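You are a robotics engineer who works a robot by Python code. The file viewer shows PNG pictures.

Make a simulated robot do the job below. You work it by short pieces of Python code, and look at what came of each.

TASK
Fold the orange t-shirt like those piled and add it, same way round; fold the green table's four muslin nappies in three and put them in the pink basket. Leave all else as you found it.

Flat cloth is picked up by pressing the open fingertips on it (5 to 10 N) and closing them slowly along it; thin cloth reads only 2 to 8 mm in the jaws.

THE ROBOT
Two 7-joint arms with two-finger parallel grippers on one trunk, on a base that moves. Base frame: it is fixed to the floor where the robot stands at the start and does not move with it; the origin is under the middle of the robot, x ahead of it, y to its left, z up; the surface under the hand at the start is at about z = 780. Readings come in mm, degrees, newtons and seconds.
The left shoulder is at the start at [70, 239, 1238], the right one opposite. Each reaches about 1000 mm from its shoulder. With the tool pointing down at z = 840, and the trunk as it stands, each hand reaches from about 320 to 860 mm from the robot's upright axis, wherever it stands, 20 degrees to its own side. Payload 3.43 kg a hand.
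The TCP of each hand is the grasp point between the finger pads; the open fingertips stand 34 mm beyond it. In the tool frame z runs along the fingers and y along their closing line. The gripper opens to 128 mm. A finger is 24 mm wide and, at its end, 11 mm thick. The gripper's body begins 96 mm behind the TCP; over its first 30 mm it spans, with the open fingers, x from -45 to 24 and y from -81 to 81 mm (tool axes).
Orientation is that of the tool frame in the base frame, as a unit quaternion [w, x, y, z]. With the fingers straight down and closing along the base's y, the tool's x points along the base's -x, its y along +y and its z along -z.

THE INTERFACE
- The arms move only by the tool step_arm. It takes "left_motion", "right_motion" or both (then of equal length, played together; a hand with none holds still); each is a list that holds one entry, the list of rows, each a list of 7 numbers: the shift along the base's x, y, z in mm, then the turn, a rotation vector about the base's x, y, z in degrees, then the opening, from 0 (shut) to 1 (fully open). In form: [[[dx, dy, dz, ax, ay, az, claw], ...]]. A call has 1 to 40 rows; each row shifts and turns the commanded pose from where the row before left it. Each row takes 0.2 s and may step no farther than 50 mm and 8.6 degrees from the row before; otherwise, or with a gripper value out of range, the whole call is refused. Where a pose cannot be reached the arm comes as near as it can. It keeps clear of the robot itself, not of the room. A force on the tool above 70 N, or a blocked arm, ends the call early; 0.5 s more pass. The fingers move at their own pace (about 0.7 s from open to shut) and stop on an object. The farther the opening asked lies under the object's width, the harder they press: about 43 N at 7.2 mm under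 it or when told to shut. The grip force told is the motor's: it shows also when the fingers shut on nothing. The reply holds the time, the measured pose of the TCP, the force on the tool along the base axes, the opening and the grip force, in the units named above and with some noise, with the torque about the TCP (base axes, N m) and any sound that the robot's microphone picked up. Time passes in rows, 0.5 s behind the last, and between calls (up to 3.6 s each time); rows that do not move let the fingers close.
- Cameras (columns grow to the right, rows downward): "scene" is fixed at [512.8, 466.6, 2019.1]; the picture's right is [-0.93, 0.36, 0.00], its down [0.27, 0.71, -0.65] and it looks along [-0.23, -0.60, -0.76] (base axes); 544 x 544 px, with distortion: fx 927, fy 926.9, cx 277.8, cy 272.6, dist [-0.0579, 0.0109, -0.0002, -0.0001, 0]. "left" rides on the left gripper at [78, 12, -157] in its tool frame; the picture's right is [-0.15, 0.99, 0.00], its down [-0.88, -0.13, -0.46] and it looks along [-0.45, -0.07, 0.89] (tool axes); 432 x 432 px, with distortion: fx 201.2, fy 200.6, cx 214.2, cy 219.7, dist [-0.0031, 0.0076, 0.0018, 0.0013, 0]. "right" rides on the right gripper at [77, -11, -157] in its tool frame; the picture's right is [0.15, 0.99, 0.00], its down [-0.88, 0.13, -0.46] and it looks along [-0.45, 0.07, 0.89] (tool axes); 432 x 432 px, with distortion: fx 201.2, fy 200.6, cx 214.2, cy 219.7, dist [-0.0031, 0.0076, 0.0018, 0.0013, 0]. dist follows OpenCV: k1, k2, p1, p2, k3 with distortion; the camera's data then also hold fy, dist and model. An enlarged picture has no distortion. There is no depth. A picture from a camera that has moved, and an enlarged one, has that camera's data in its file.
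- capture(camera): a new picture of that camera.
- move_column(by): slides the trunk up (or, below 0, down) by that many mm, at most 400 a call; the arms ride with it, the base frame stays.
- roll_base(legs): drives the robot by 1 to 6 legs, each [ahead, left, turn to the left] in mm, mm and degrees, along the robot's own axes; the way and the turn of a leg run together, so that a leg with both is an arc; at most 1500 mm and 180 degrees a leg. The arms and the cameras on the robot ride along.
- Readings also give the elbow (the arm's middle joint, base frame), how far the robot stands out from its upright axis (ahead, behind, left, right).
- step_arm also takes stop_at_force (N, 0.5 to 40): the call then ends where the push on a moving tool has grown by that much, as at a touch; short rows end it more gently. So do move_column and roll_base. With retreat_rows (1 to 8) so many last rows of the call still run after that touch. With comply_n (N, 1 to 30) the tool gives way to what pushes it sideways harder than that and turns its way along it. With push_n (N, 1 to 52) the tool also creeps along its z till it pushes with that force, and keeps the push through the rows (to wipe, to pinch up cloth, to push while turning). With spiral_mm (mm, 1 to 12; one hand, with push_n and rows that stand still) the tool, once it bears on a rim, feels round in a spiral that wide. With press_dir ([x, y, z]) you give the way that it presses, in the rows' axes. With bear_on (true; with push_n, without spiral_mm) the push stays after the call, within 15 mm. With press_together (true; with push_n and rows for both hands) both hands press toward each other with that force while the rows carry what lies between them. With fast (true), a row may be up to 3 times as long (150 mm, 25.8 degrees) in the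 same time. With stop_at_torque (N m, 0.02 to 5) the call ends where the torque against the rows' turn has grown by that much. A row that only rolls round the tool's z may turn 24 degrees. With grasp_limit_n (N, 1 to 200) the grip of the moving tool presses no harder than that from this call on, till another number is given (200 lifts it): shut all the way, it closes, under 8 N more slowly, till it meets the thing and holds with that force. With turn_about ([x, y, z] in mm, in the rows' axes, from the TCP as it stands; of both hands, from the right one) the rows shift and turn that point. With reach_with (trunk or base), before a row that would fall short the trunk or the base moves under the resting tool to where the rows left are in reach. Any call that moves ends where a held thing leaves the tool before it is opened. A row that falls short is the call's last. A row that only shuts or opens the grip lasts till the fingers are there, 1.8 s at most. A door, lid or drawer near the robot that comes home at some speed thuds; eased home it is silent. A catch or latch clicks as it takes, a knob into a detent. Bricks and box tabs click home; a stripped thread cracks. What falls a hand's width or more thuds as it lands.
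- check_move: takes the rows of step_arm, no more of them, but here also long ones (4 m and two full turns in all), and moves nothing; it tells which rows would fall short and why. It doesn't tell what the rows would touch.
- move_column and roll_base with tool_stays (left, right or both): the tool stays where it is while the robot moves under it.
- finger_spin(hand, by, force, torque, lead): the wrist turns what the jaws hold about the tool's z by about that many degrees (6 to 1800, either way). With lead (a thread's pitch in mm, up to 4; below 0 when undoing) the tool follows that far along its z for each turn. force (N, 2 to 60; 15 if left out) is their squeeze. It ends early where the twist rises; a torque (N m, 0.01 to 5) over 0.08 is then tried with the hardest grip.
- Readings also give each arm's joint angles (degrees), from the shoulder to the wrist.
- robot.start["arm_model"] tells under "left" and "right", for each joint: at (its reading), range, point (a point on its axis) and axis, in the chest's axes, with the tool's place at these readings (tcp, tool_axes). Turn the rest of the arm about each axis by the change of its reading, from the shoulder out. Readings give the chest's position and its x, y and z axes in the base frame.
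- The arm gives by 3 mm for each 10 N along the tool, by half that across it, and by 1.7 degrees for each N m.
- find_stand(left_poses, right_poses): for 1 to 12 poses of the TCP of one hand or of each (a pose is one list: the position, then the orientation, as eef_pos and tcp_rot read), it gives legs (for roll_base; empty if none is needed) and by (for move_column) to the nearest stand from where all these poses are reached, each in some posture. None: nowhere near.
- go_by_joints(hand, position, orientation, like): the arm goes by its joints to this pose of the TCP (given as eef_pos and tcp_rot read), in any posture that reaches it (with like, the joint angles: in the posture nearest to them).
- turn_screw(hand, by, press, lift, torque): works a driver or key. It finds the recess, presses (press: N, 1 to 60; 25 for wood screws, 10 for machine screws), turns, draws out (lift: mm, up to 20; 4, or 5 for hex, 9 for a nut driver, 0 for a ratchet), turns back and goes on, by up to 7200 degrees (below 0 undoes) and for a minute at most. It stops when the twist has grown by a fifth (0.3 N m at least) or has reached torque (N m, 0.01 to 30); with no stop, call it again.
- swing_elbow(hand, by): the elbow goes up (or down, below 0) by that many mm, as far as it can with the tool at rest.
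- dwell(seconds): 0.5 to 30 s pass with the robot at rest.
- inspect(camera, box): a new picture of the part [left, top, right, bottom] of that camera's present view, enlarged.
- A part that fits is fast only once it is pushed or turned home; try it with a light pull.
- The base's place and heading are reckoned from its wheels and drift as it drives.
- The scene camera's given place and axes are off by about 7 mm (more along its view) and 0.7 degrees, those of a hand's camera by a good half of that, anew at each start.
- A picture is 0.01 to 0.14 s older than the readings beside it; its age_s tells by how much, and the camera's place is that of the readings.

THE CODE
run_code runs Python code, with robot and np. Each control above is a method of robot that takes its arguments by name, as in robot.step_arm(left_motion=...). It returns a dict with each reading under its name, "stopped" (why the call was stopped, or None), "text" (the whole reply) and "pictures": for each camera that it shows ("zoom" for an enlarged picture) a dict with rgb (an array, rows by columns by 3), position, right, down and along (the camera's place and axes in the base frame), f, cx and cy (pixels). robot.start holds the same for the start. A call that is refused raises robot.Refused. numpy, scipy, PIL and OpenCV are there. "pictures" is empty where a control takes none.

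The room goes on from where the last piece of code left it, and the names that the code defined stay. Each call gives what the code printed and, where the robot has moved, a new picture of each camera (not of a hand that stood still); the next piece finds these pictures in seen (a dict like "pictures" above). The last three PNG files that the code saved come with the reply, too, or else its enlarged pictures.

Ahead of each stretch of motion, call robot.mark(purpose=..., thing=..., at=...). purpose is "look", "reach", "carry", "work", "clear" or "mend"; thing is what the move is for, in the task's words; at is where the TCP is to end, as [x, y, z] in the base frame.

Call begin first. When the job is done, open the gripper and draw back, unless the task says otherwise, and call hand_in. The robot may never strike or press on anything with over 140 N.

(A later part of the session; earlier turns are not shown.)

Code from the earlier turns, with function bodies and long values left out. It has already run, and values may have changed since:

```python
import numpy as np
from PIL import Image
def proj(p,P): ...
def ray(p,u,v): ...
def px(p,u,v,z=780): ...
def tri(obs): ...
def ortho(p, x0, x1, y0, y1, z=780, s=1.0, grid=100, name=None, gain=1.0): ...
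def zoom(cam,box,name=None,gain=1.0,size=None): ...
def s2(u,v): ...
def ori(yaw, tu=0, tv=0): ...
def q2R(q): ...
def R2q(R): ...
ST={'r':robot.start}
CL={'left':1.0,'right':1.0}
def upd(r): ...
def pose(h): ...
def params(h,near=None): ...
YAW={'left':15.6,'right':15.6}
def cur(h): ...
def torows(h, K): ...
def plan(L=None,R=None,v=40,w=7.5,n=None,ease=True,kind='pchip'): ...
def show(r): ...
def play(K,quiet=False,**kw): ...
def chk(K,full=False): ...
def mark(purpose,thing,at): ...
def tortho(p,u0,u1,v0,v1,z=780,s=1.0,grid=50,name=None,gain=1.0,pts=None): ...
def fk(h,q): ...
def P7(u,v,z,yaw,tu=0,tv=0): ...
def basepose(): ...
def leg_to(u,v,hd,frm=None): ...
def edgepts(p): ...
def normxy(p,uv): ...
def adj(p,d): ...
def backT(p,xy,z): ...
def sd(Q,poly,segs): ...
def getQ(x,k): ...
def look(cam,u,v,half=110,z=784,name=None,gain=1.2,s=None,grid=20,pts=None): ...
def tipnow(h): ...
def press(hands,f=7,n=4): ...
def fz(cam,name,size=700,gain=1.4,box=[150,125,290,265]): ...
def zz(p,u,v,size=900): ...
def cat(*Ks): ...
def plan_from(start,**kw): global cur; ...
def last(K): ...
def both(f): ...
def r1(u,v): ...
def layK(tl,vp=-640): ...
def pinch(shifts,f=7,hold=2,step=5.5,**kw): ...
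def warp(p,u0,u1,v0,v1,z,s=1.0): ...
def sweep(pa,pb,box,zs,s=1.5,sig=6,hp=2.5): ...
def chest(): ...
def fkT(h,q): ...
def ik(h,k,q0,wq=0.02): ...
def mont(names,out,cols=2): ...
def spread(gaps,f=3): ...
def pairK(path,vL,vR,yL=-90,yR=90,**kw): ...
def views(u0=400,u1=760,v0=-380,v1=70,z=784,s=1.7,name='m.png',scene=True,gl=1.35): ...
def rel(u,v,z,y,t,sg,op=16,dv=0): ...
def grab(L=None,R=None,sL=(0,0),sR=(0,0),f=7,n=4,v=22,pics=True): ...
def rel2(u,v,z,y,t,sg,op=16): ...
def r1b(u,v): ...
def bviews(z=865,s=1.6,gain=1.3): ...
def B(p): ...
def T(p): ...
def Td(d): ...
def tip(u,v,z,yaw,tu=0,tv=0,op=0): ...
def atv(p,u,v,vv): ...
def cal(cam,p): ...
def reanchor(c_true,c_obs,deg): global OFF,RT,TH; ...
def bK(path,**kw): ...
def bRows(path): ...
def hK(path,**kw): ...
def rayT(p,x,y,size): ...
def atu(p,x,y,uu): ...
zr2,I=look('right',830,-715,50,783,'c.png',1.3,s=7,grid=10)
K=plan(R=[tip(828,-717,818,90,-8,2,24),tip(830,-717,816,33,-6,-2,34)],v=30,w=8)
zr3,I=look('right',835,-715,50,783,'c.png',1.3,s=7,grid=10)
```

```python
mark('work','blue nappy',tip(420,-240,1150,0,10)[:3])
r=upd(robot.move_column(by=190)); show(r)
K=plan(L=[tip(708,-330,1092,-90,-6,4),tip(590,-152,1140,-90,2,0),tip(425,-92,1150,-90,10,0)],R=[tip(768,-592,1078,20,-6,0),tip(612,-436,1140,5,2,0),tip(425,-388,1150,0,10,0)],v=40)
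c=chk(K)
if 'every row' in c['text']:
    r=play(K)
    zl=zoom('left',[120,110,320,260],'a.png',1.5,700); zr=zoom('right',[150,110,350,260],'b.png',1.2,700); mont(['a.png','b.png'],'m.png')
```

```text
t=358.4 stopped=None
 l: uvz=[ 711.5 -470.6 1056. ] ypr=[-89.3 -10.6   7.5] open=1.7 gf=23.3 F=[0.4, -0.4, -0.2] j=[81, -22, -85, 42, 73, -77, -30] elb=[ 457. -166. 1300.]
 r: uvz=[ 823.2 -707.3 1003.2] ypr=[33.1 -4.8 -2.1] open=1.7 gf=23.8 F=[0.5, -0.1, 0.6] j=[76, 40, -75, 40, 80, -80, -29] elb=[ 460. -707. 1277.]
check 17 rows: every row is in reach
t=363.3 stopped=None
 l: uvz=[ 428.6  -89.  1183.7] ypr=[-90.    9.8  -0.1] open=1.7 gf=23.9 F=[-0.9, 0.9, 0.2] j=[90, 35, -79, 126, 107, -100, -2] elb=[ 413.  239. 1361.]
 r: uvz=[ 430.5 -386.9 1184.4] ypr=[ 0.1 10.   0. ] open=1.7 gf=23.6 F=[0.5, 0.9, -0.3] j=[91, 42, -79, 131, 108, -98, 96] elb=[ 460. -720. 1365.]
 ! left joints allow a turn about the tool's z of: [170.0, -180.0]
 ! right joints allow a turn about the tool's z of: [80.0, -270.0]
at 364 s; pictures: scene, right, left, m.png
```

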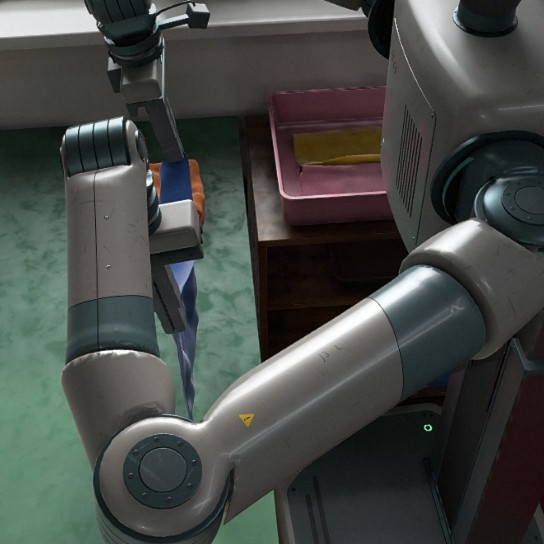

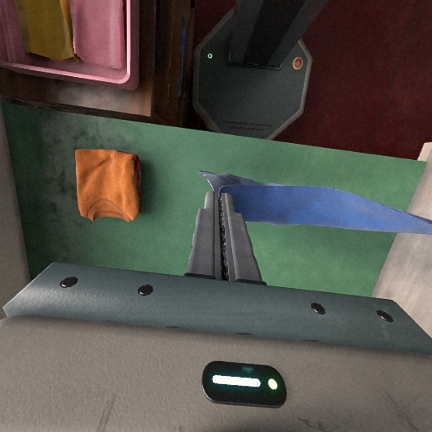

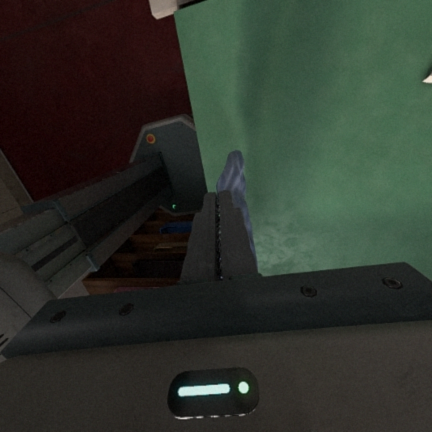

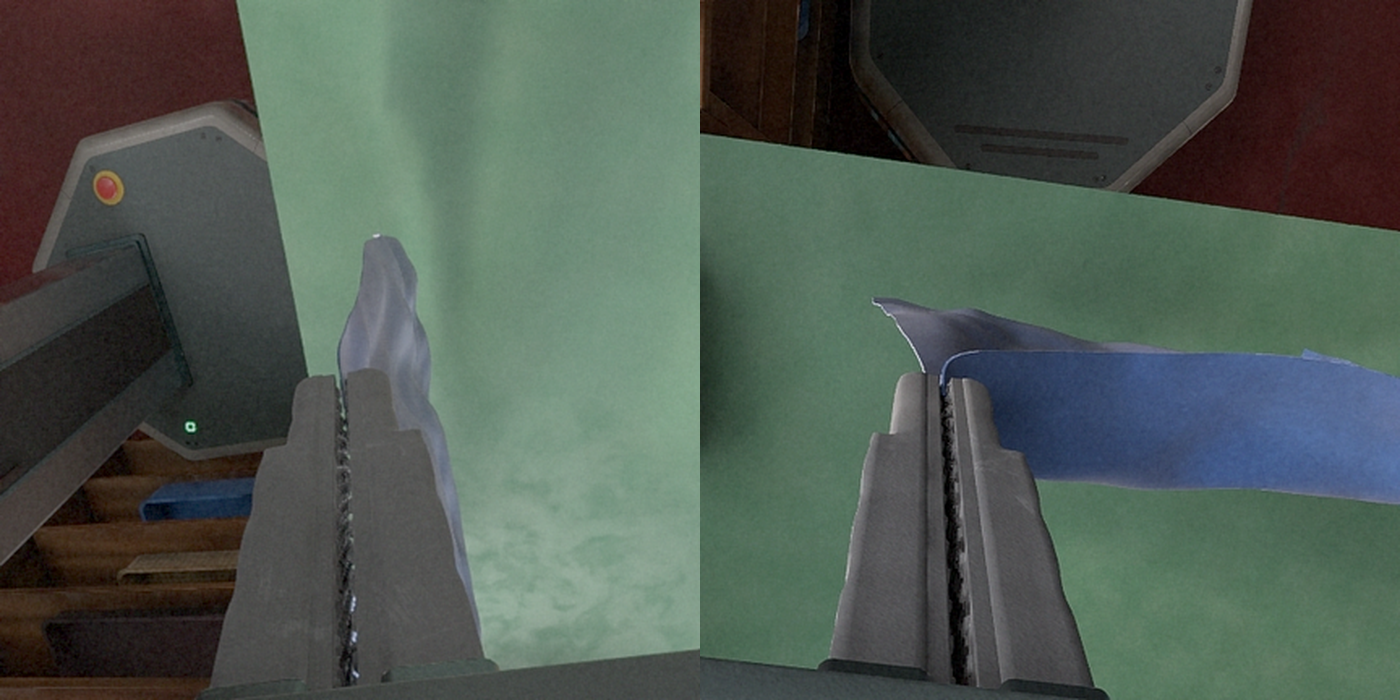

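```python
r=spread([302,306,310,314,318],f=3)
zl=zoom('left',[120,110,320,260],'a.png',1.5,700); zr=zoom('right',[170,130,432,260],'b.png',1.2,700); zoom('scene',[90,130,290,440],'c.png',1.2,700); mont(['a.png','b.png','c.png'],'m.png')
```

```text
t=366.7 stopped=None
 l: uvz=[ 428.9  -79.1 1183.9] ypr=[-89.9   9.8  -0.1] open=1.7 gf=23.7 F=[-0.4, -0.3, -0.5] j=[90, 36, -78, 126, 107, -100, -3] elb=[ 406.  249. 1360.]
 r: uvz=[ 430.4 -397.2 1184.5] ypr=[ 0.1 10.   0. ] open=1.7 gf=23.6 F=[0.6, 1.2, -0.1] j=[91, 44, -79, 132, 108, -98, 95] elb=[ 453. -731. 1364.]
 ! left joints allow a turn about the tool's z of: [170.0, -180.0]
 ! right joints allow a turn about the tool's z of: [80.0, -270.0]
gap 318.16541099428593
at 367 s; pictures: scene, right, left, m.png
```

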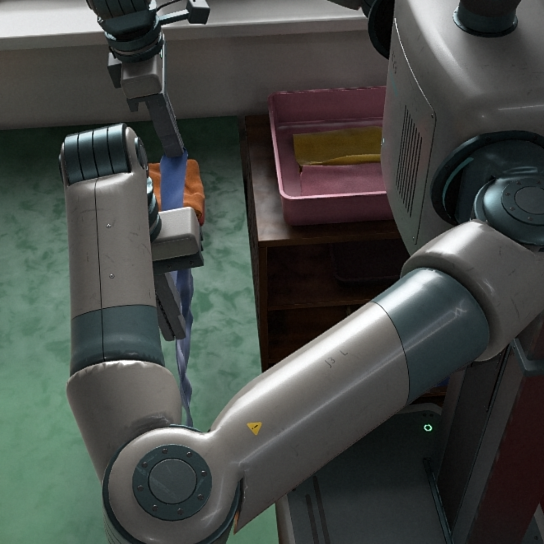

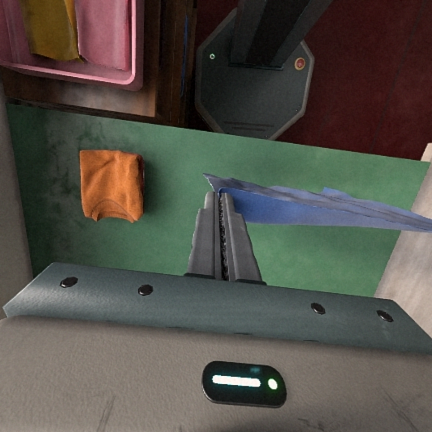

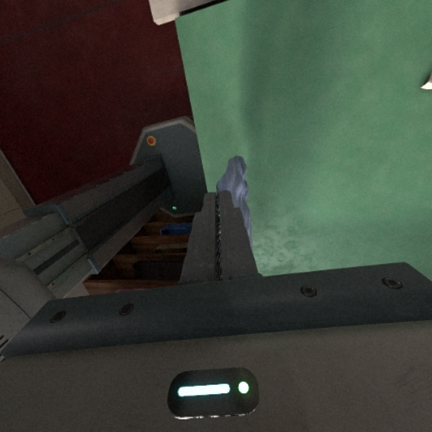

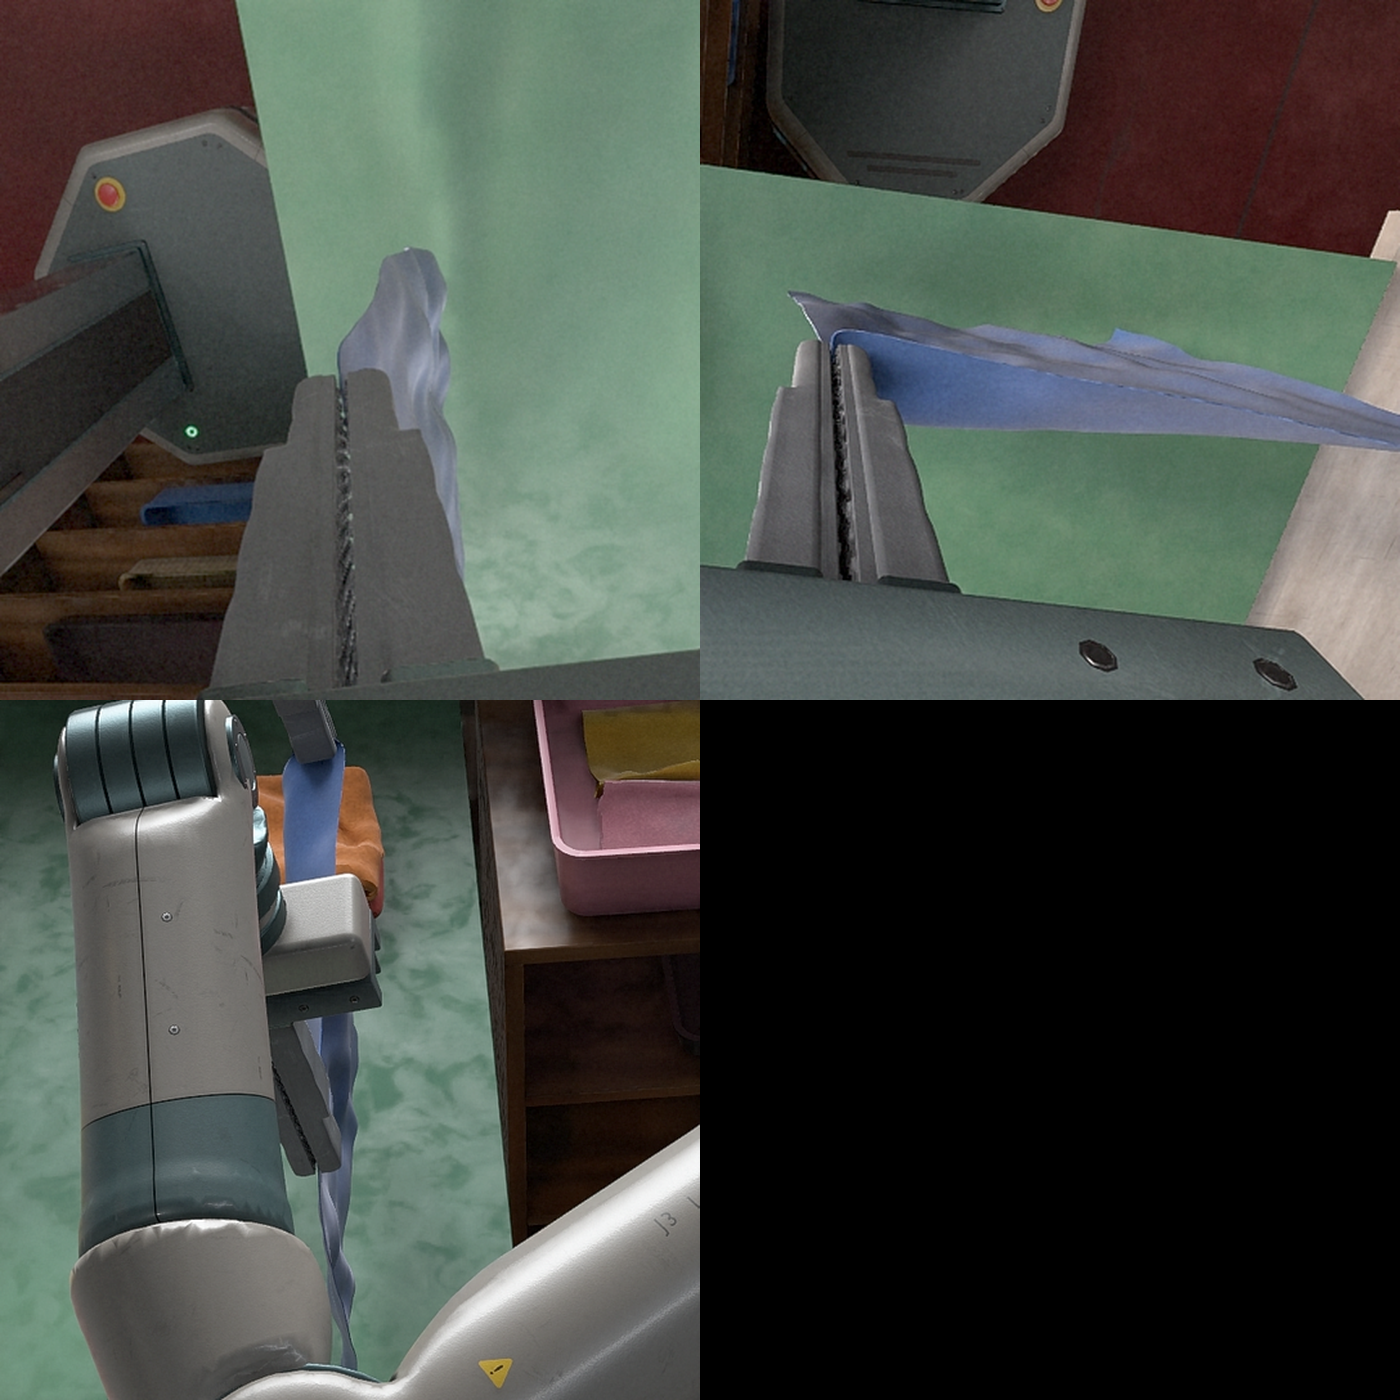

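```python
show(ST['r']); print(basepose(),tipnow('left'),tipnow('right'),YAW,CL)
for c in ('scene','left','right'):
    p=robot.capture(camera=c)['pictures'][c]
    Image.fromarray(p['rgb']).resize((600,600),Image.LANCZOS).save(c+'.png'); print(c,T(p['position']).round())
mont(['left.png','right.png','scene.png'],'m.png')
```

```text
t=366.7 stopped=None
 l: uvz=[ 428.9  -79.1 1183.9] ypr=[-89.9   9.8  -0.1] open=1.7 gf=23.7 F=[-0.4, -0.3, -0.5] j=[90, 36, -78, 126, 107, -100, -3] elb=[ 406.  249. 1360.]
 r: uvz=[ 430.4 -397.2 1184.5] ypr=[ 0.1 10.   0. ] open=1.7 gf=23.6 F=[0.6, 1.2, -0.1] j=[91, 44, -79, 132, 108, -98, 95] elb=[ 453. -731. 1364.]
 ! left joints allow a turn about the tool's z of: [170.0, -180.0]
 ! right joints allow a turn about the tool's z of: [80.0, -270.0]
[  10.86490955 -254.05686765    4.5       ] [ 423.12181153  -79.01425244 1150.40012688] [ 424.5371528  -397.23613002 1151.01320395] {'left': np.float64(-89.88430261137074), 'right': np.float64(0.051368729352279326)} {'left': 0.0, 'right': 0.0}
scene [ 364.  587. 2019.]
left [ 466.   -2. 1336.]
right [ 382. -410. 1352.]
at 367 s; pictures: m.png
```

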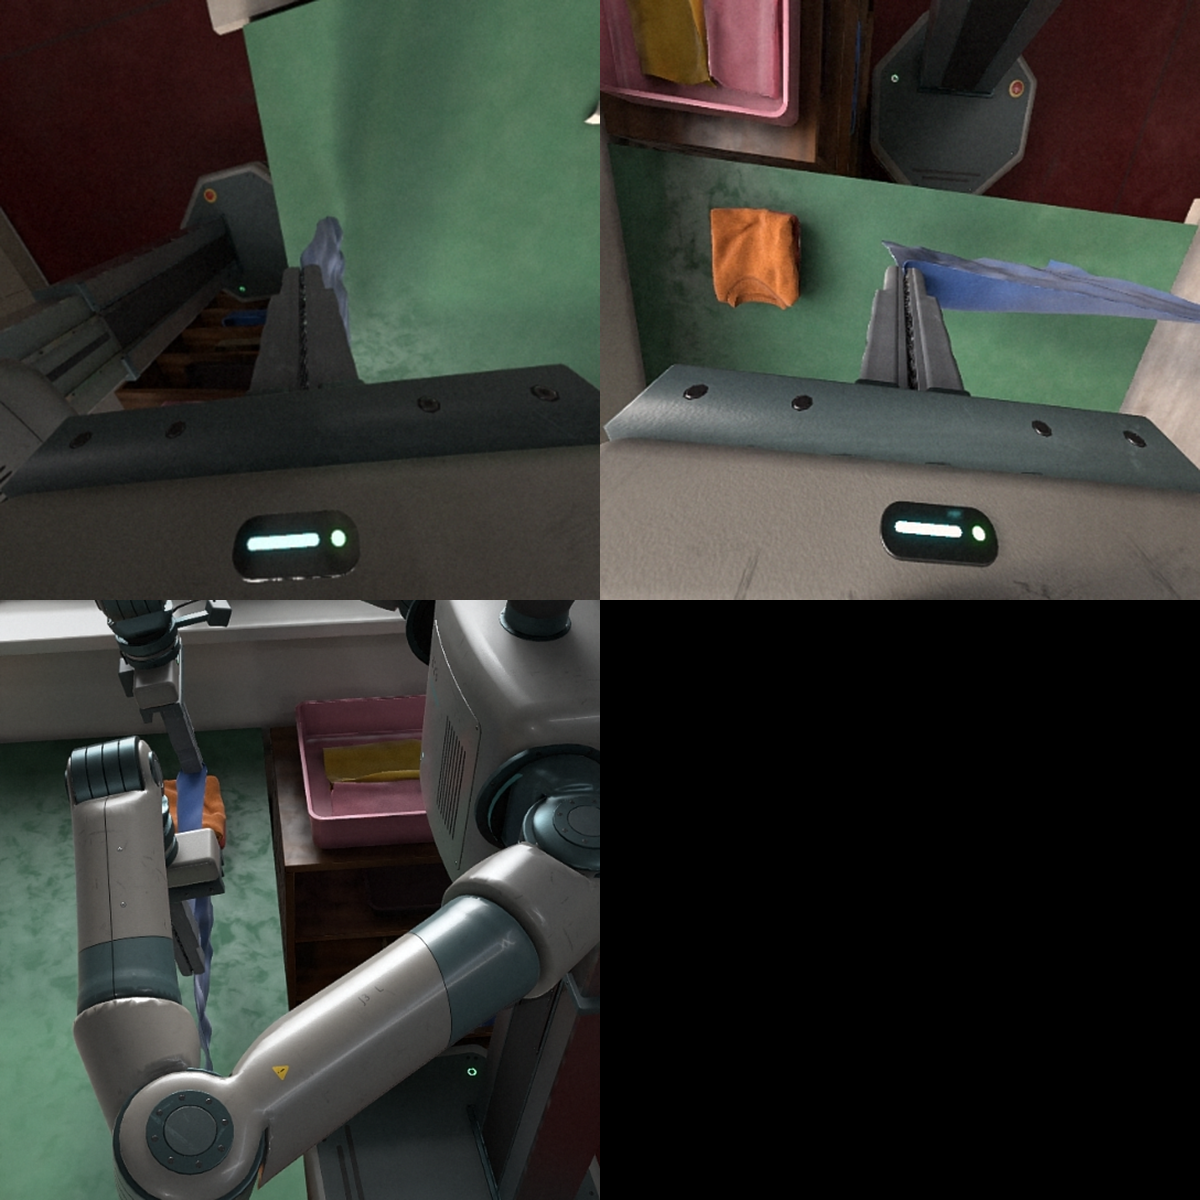

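```python
vL,vR=-80,-396
def lK(path,dR=-18,yL=-90,yR=0,**kw): return plan(L=[tip(u,vL,z,yL,t,0,0) for u,z,t in path],R=[tip(u+dR,vR,z,yR,t,0,0) for u,z,t in path],**kw)
mark('work','blue nappy',tip(745,-238,897,0,-4)[:3])
K=lK([(424,1125,11),(436,1101,10),(494,1081,8),(582,1031,5),(650,981,2),(709,931,-1),(748,897,-4)],v=30); c=chk(K)
if 'every row' in c['text']:
    r=play(K)
    mont(views(400,800,-450,-30,783,1.5),'m.png')
```

```text
check 17 rows: every row is in reach
t=370.9 stopped=None
 l: uvz=[745.7 -80.  931. ] ypr=[-90.1  -3.7   0.4] open=1.7 gf=23.9 F=[-0.2, -0.4, 0.8] j=[73, 17, -88, 62, 75, -77, -48] elb=[ 456.  116. 1236.]
 r: uvz=[ 728.  -396.2  930.5] ypr=[ 0.  -3.7  0.1] open=1.7 gf=23.7 F=[0.3, -0.4, 0.3] j=[73, 30, -90, 77, 74, -77, 54] elb=[ 484. -641. 1241.]
 ! left joints allow a turn about the tool's z of: [120.0, -230.0]
 ! right joints allow a turn about the tool's z of: [120.0, -220.0]
at 371 s; pictures: scene, right, left, m.png
```

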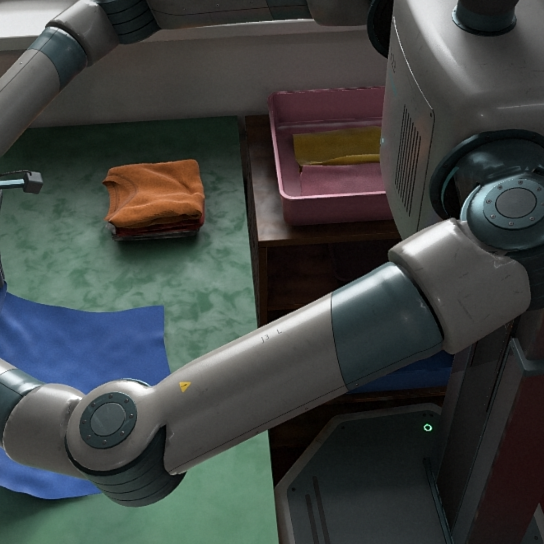

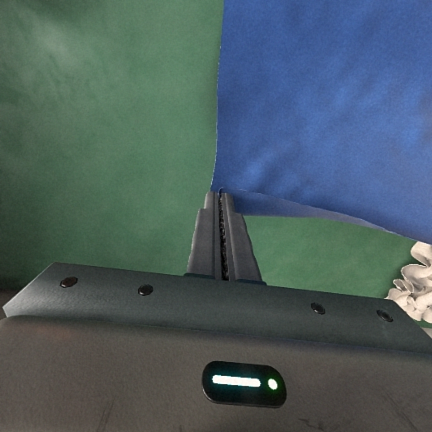

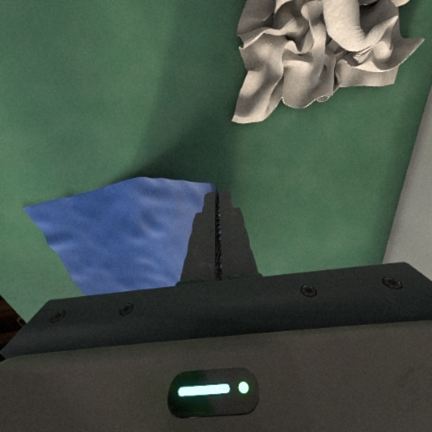

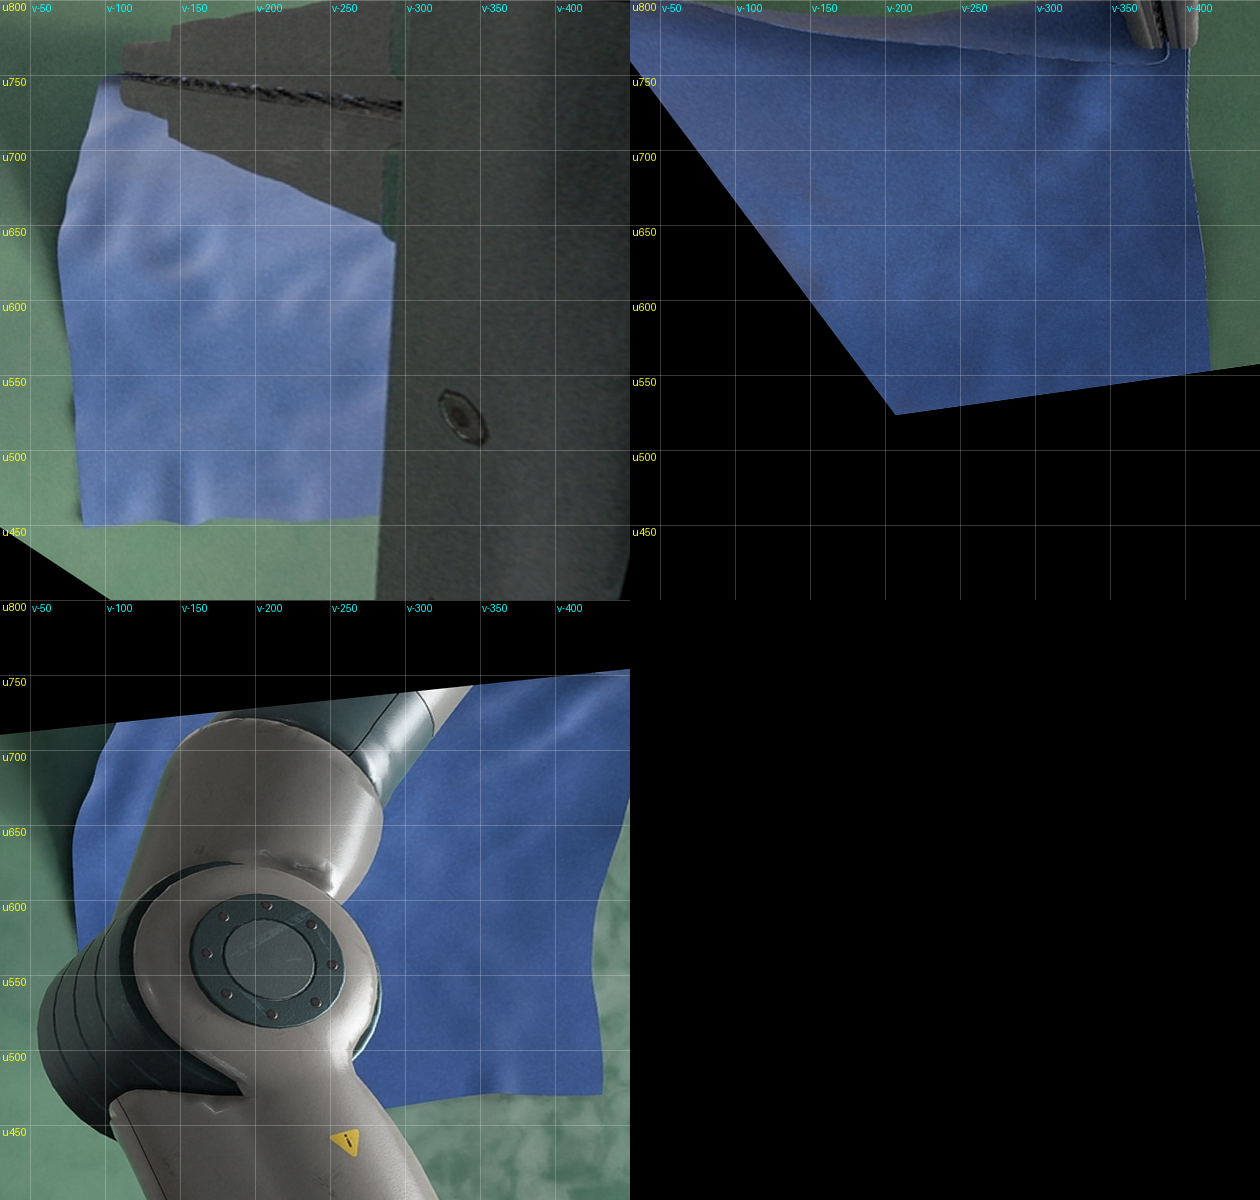

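```python
mark('work','blue nappy',tip(598,-243,792,0,0)[:3])
K=plan(L=[tip(692,-81,878,-90,-6),tip(646,-83,860,-90,-12),tip(612,-85,830,-90,-19),tip(593,-86,795,-90,-25)],R=[tip(700,-397,881,0,-1),tip(660,-399,863,0,2),tip(624,-401,832,0,4),tip(602,-402,790,0,2)],v=22); chk(K)
r=play(K)
mont(views(400,760,-450,-30,784,1.5),'m.png')
```

```text
check 11 rows: every row is in reach
t=373.8 stopped=None
 l: uvz=[578.5 -85.8 825.8] ypr=[-89.8 -25.2  -0.3] open=1.7 gf=23.1 F=[1.3, -1.2, 1.8] j=[58, 32, -98, 105, 30, -70, -6] elb=[ 367.  215. 1151.]
 r: uvz=[ 602.1 -402.   824.3] ypr=[-0.1  1.9  0.2] open=1.7 gf=23.4 F=[0.9, 0.0, 0.6] j=[62, 34, -93, 90, 68, -73, 64] elb=[ 444. -675. 1180.]
 ! left joints allow a turn about the tool's z of: [200.0, -260.0]
 ! right joints allow a turn about the tool's z of: [170.0, -240.0]
at 374 s; pictures: scene, right, left, m.png
```

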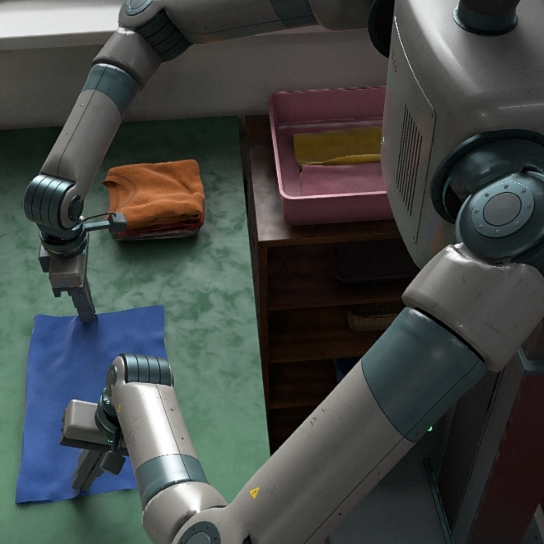

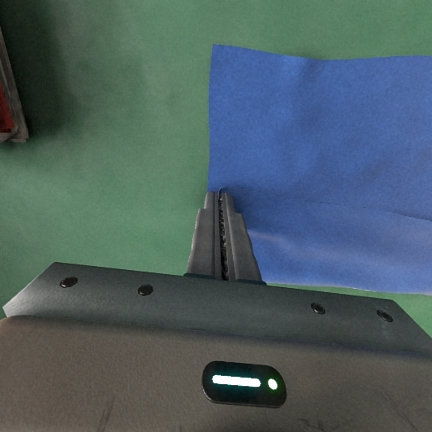

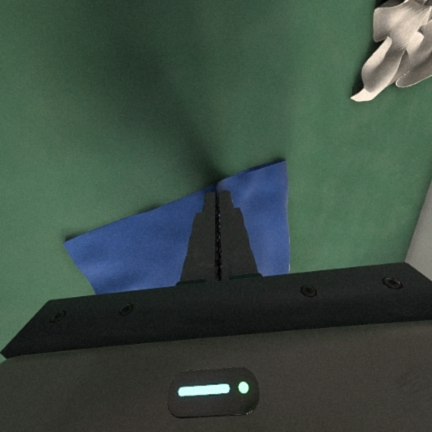

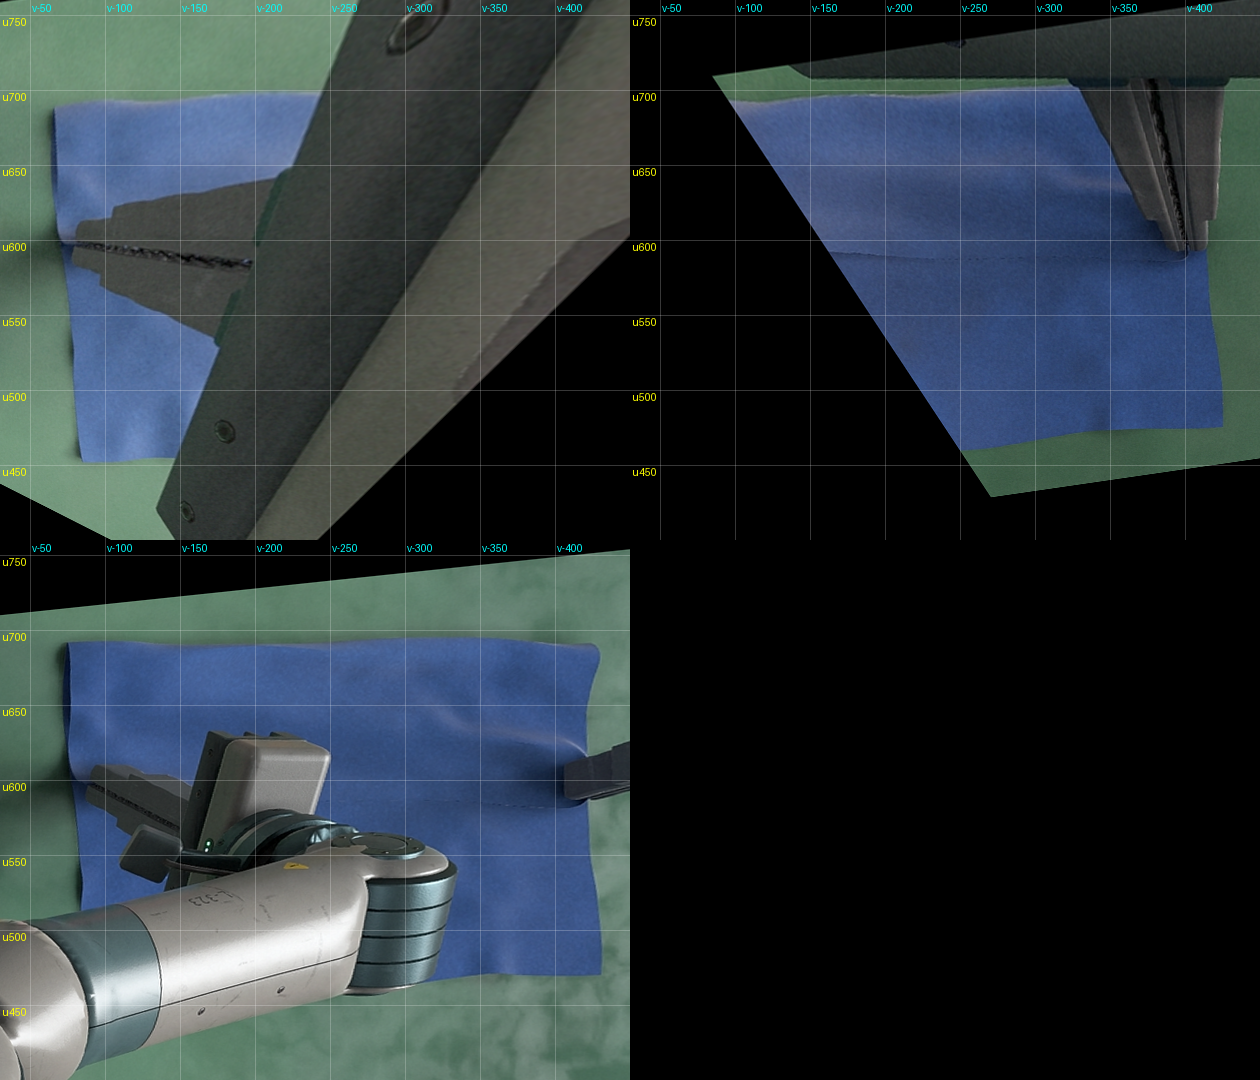

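```python
mark('clear','blue nappy',tip(585,-255,825,0,0)[:3])
K0={'left':np.array([tip(592,-86,793,-90,-25,0,0),tip(592,-86,792,-90,-25,0,0)]+rel2(592,-86,791,-90,-25,-1,16)),
    'right':np.array([tip(602,-402,791,0,1,-7,0),tip(602,-402,792,0,0,-14,0),tip(602,-402,794,0,0,-20,14),tip(602,-403,795,0,0,-21,16),tip(602,-406,796,0,0,-21,16),tip(602,-416,801,0,0,-19,16),tip(602,-429,812,0,0,-13,16)])}
K1=plan_from(last(K0),L=[tip(570,-85,838,-90,-12,0,22),tip(625,-83,850,-90,-5,0,30),tip(676,-81,828,-90,0,0,34)],R=[tip(608,-432,838,15,0,-7,22),tip(645,-420,850,55,0,-2,30),tip(688,-404,828,90,0,0,34)],v=30,w=8)
chk(cat(K0,K1))
play(K0,quiet=True)
mark('reach','blue nappy',tip(682,-242,782,0,0)[:3])
r=play(K1)
look('left',630,-115,100,785,'c.png',1.4,s=3.5,grid=10); look('right',640,-375,100,785,'d.png',1.2,s=3.5,grid=10)
look('scene',570,-250,200,785,'e.png',1.2,s=1.75,grid=50)
mont(['c.png','d.png','e.png'],'m.png')
```

```text
check 21 rows: every row is in reach
t=379.0 stopped=None
 l: uvz=[676.1 -81.  862.1] ypr=[-90.4   0.2  -0.1] open=32.6 gf=0.0 F=[-0.2, -0.2, 1.5] j=[68, 20, -92, 71, 73, -75, -42] elb=[ 435.  139. 1200.]
 r: uvz=[ 687.7 -403.2  861.9] ypr=[90.3 -0.   0.2] open=34.0 gf=0.1 F=[0.2, -0.2, 0.3] j=[71, 30, -98, 77, 77, -69, -35] elb=[ 479. -642. 1226.]
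 ! left joints allow a turn about the tool's z of: [130.0, -260.0]
 ! right joints allow a turn about the tool's z of: [210.0, -130.0]
at 379 s; pictures: scene, right, left, m.png
```

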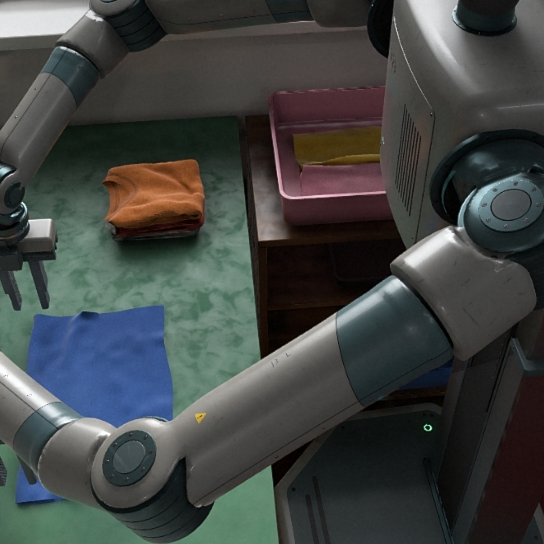

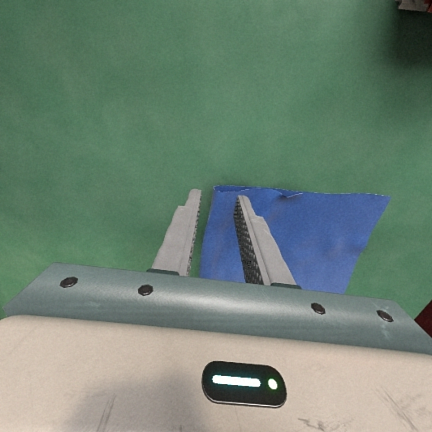

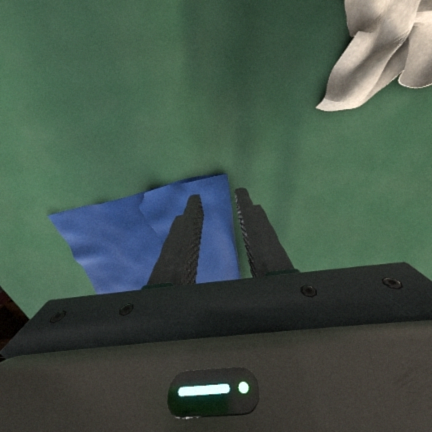

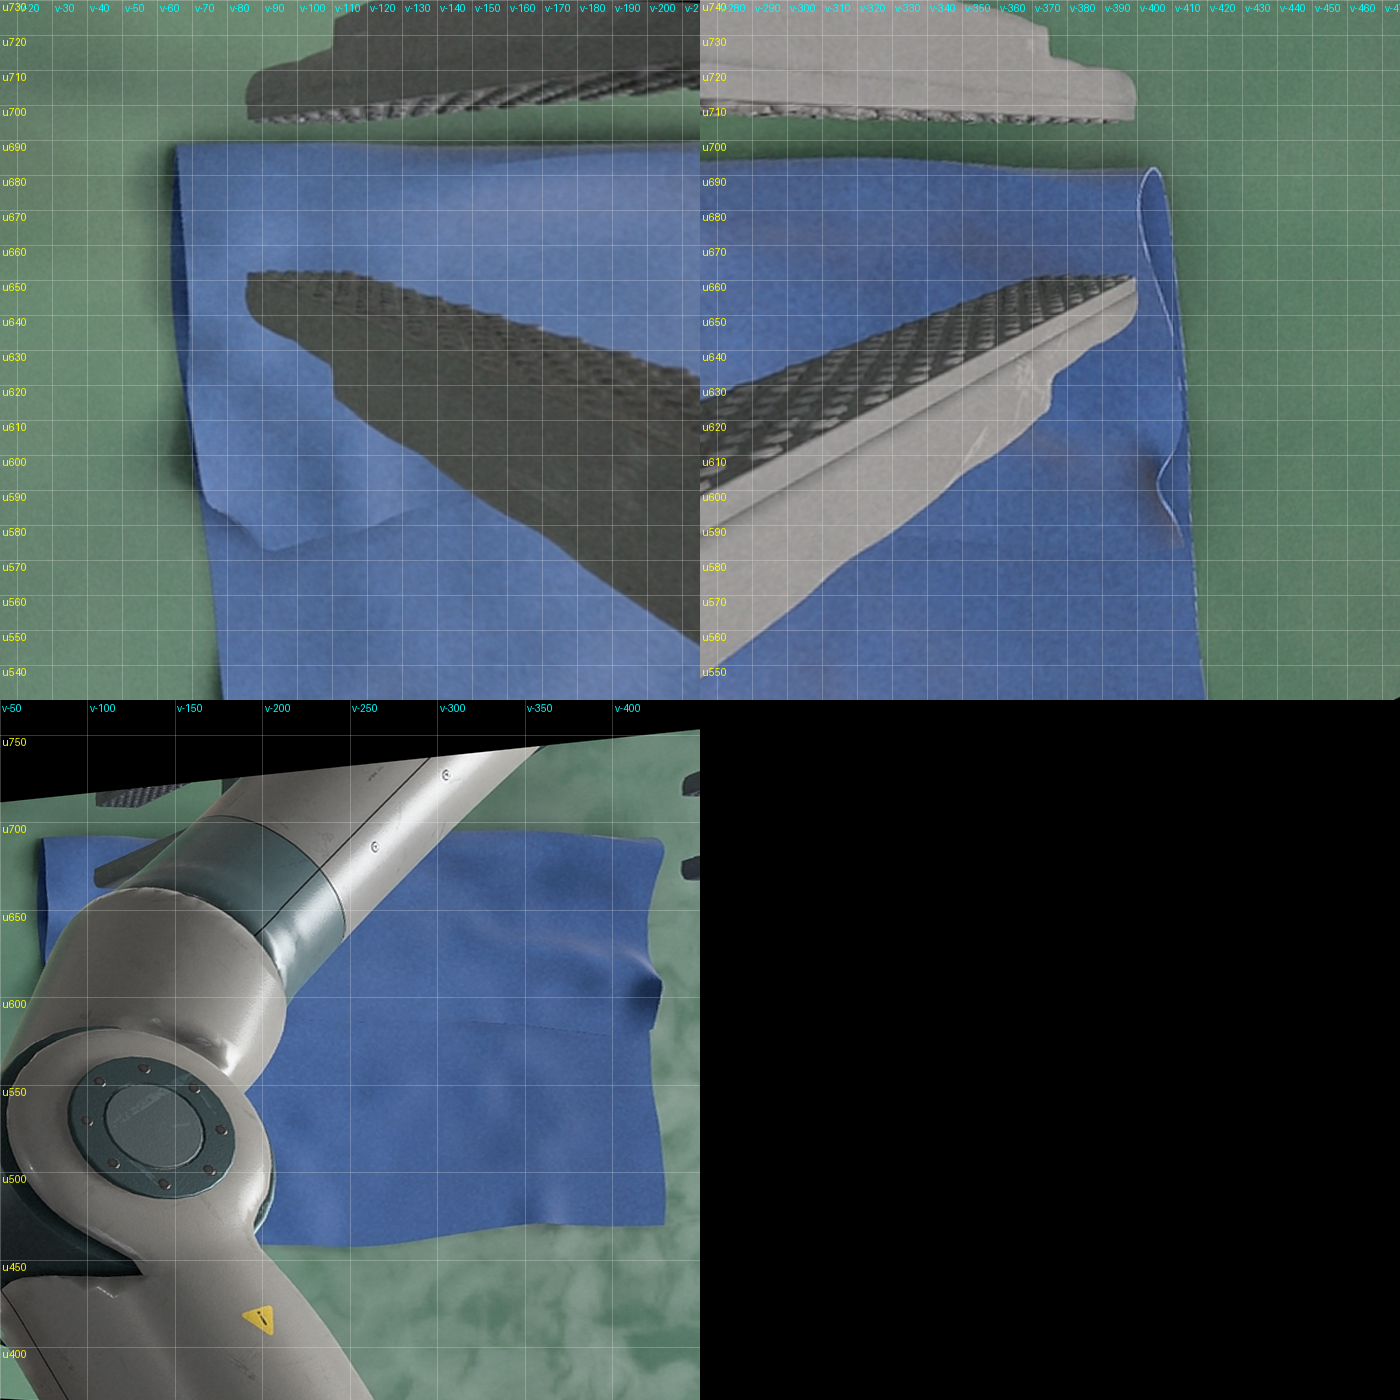

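```python
r=grab(L=[tip(678,-80,802,-90,0,0,34),tip(678,-80,786,-90,0,0,34)],R=[tip(684,-393,802,90,0,0,34),tip(684,-393,786,90,0,0,34)],sL=(-14,0),sR=(-14,0),f=5)
```

```text
[(array([678.5, -80.6, 781.7]), [-0.8, 1.0, 5.0]), (array([ 684. , -393.4,  781.6]), [0.5, -0.9, 2.0])]
t=382.9 stopped=None
 l: uvz=[665.7 -80.8 815.8] ypr=[-90.2  -0.1  -0.1] open=0.0 gf=3.9 F=[2.7, -0.9, 5.0] j=[64, 19, -92, 68, 70, -71, -42] elb=[ 426.  131. 1173.]
 r: uvz=[ 671.1 -392.3  815.5] ypr=[89.8 -0.5 -0.1] open=2.0 gf=26.3 F=[3.4, -0.7, 6.1] j=[67, 28, -99, 76, 73, -66, -32] elb=[ 472. -632. 1197.]
 ! left joints allow a turn about the tool's z of: [130.0, -260.0]
 ! right joints allow a turn about the tool's z of: [210.0, -140.0]
[array([665.7, -80.7, 781.8]), array([ 671.4, -392.2,  781.5])]
at 383 s; pictures: scene, right, left, m.png
```

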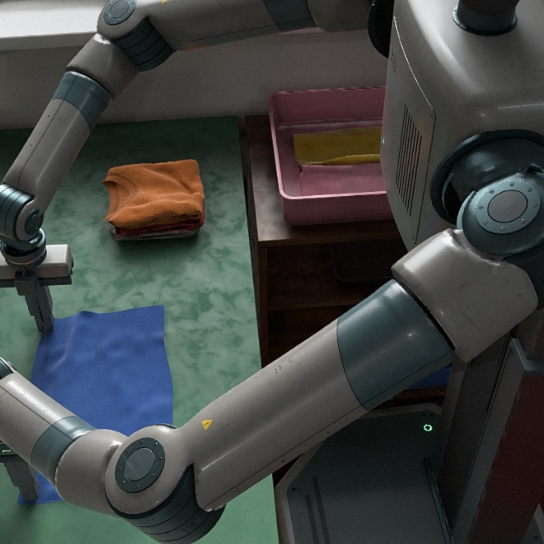

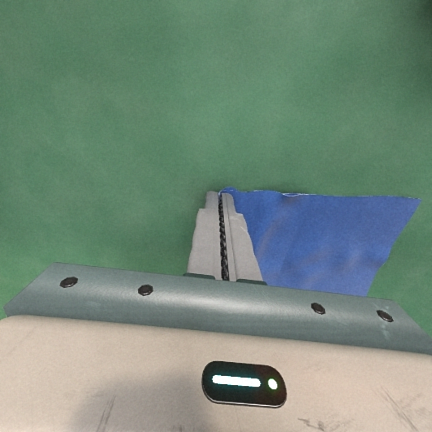

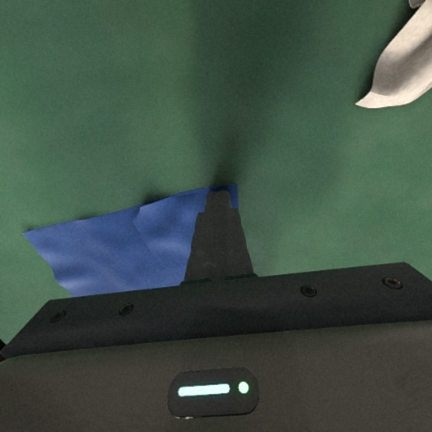

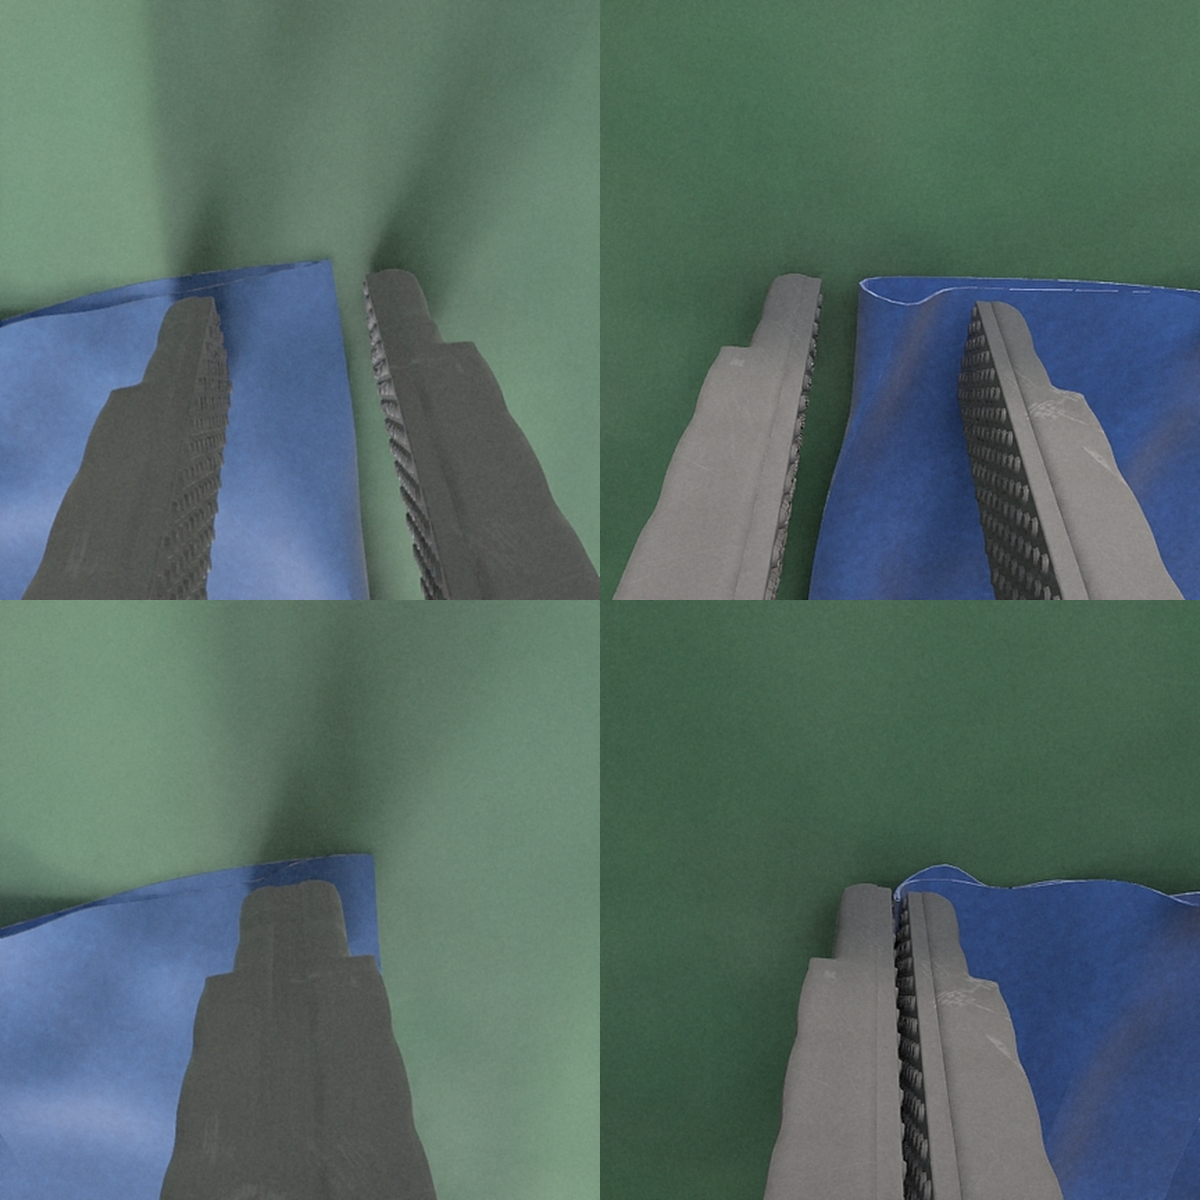

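```python
mark('mend','blue nappy',tip(678,-100,815,-90,0)[:3])
K=plan(L=[tip(667,-82,796,-90,0,0,0),tip(678,-98,815,-90,0,0,36)],R=[tip(670,-393,792,90),tip(664,-395,812,90)],v=14)
r=play(K)
look('left',660,-130,75,785,'c.png',1.5,s=4.66,grid=10); fz('left','a.png',700,1.6,[150,130,300,280]); zoom('scene',[0,380,120,520],'b.png',1.4,700)
mont(['c.png','a.png','b.png'],'m.png')
```

```text
t=384.2 stopped=None
 l: uvz=[676.3 -97.3 846.8] ypr=[-89.5   0.1  -0.2] open=36.0 gf=0.1 F=[-0.3, 0.5, 0.3] j=[66, 18, -91, 68, 71, -74, -41] elb=[ 435.  123. 1187.]
 r: uvz=[ 662.4 -396.   843.6] ypr=[89.8  0.5 -0.1] open=2.0 gf=26.1 F=[0.8, 0.4, -0.4] j=[69, 30, -98, 81, 74, -69, -31] elb=[ 471. -647. 1211.]
 ! left joints allow a turn about the tool's z of: [130.0, -260.0]
 ! right joints allow a turn about the tool's z of: [210.0, -140.0]
at 384 s; pictures: scene, right, left, m.png
```

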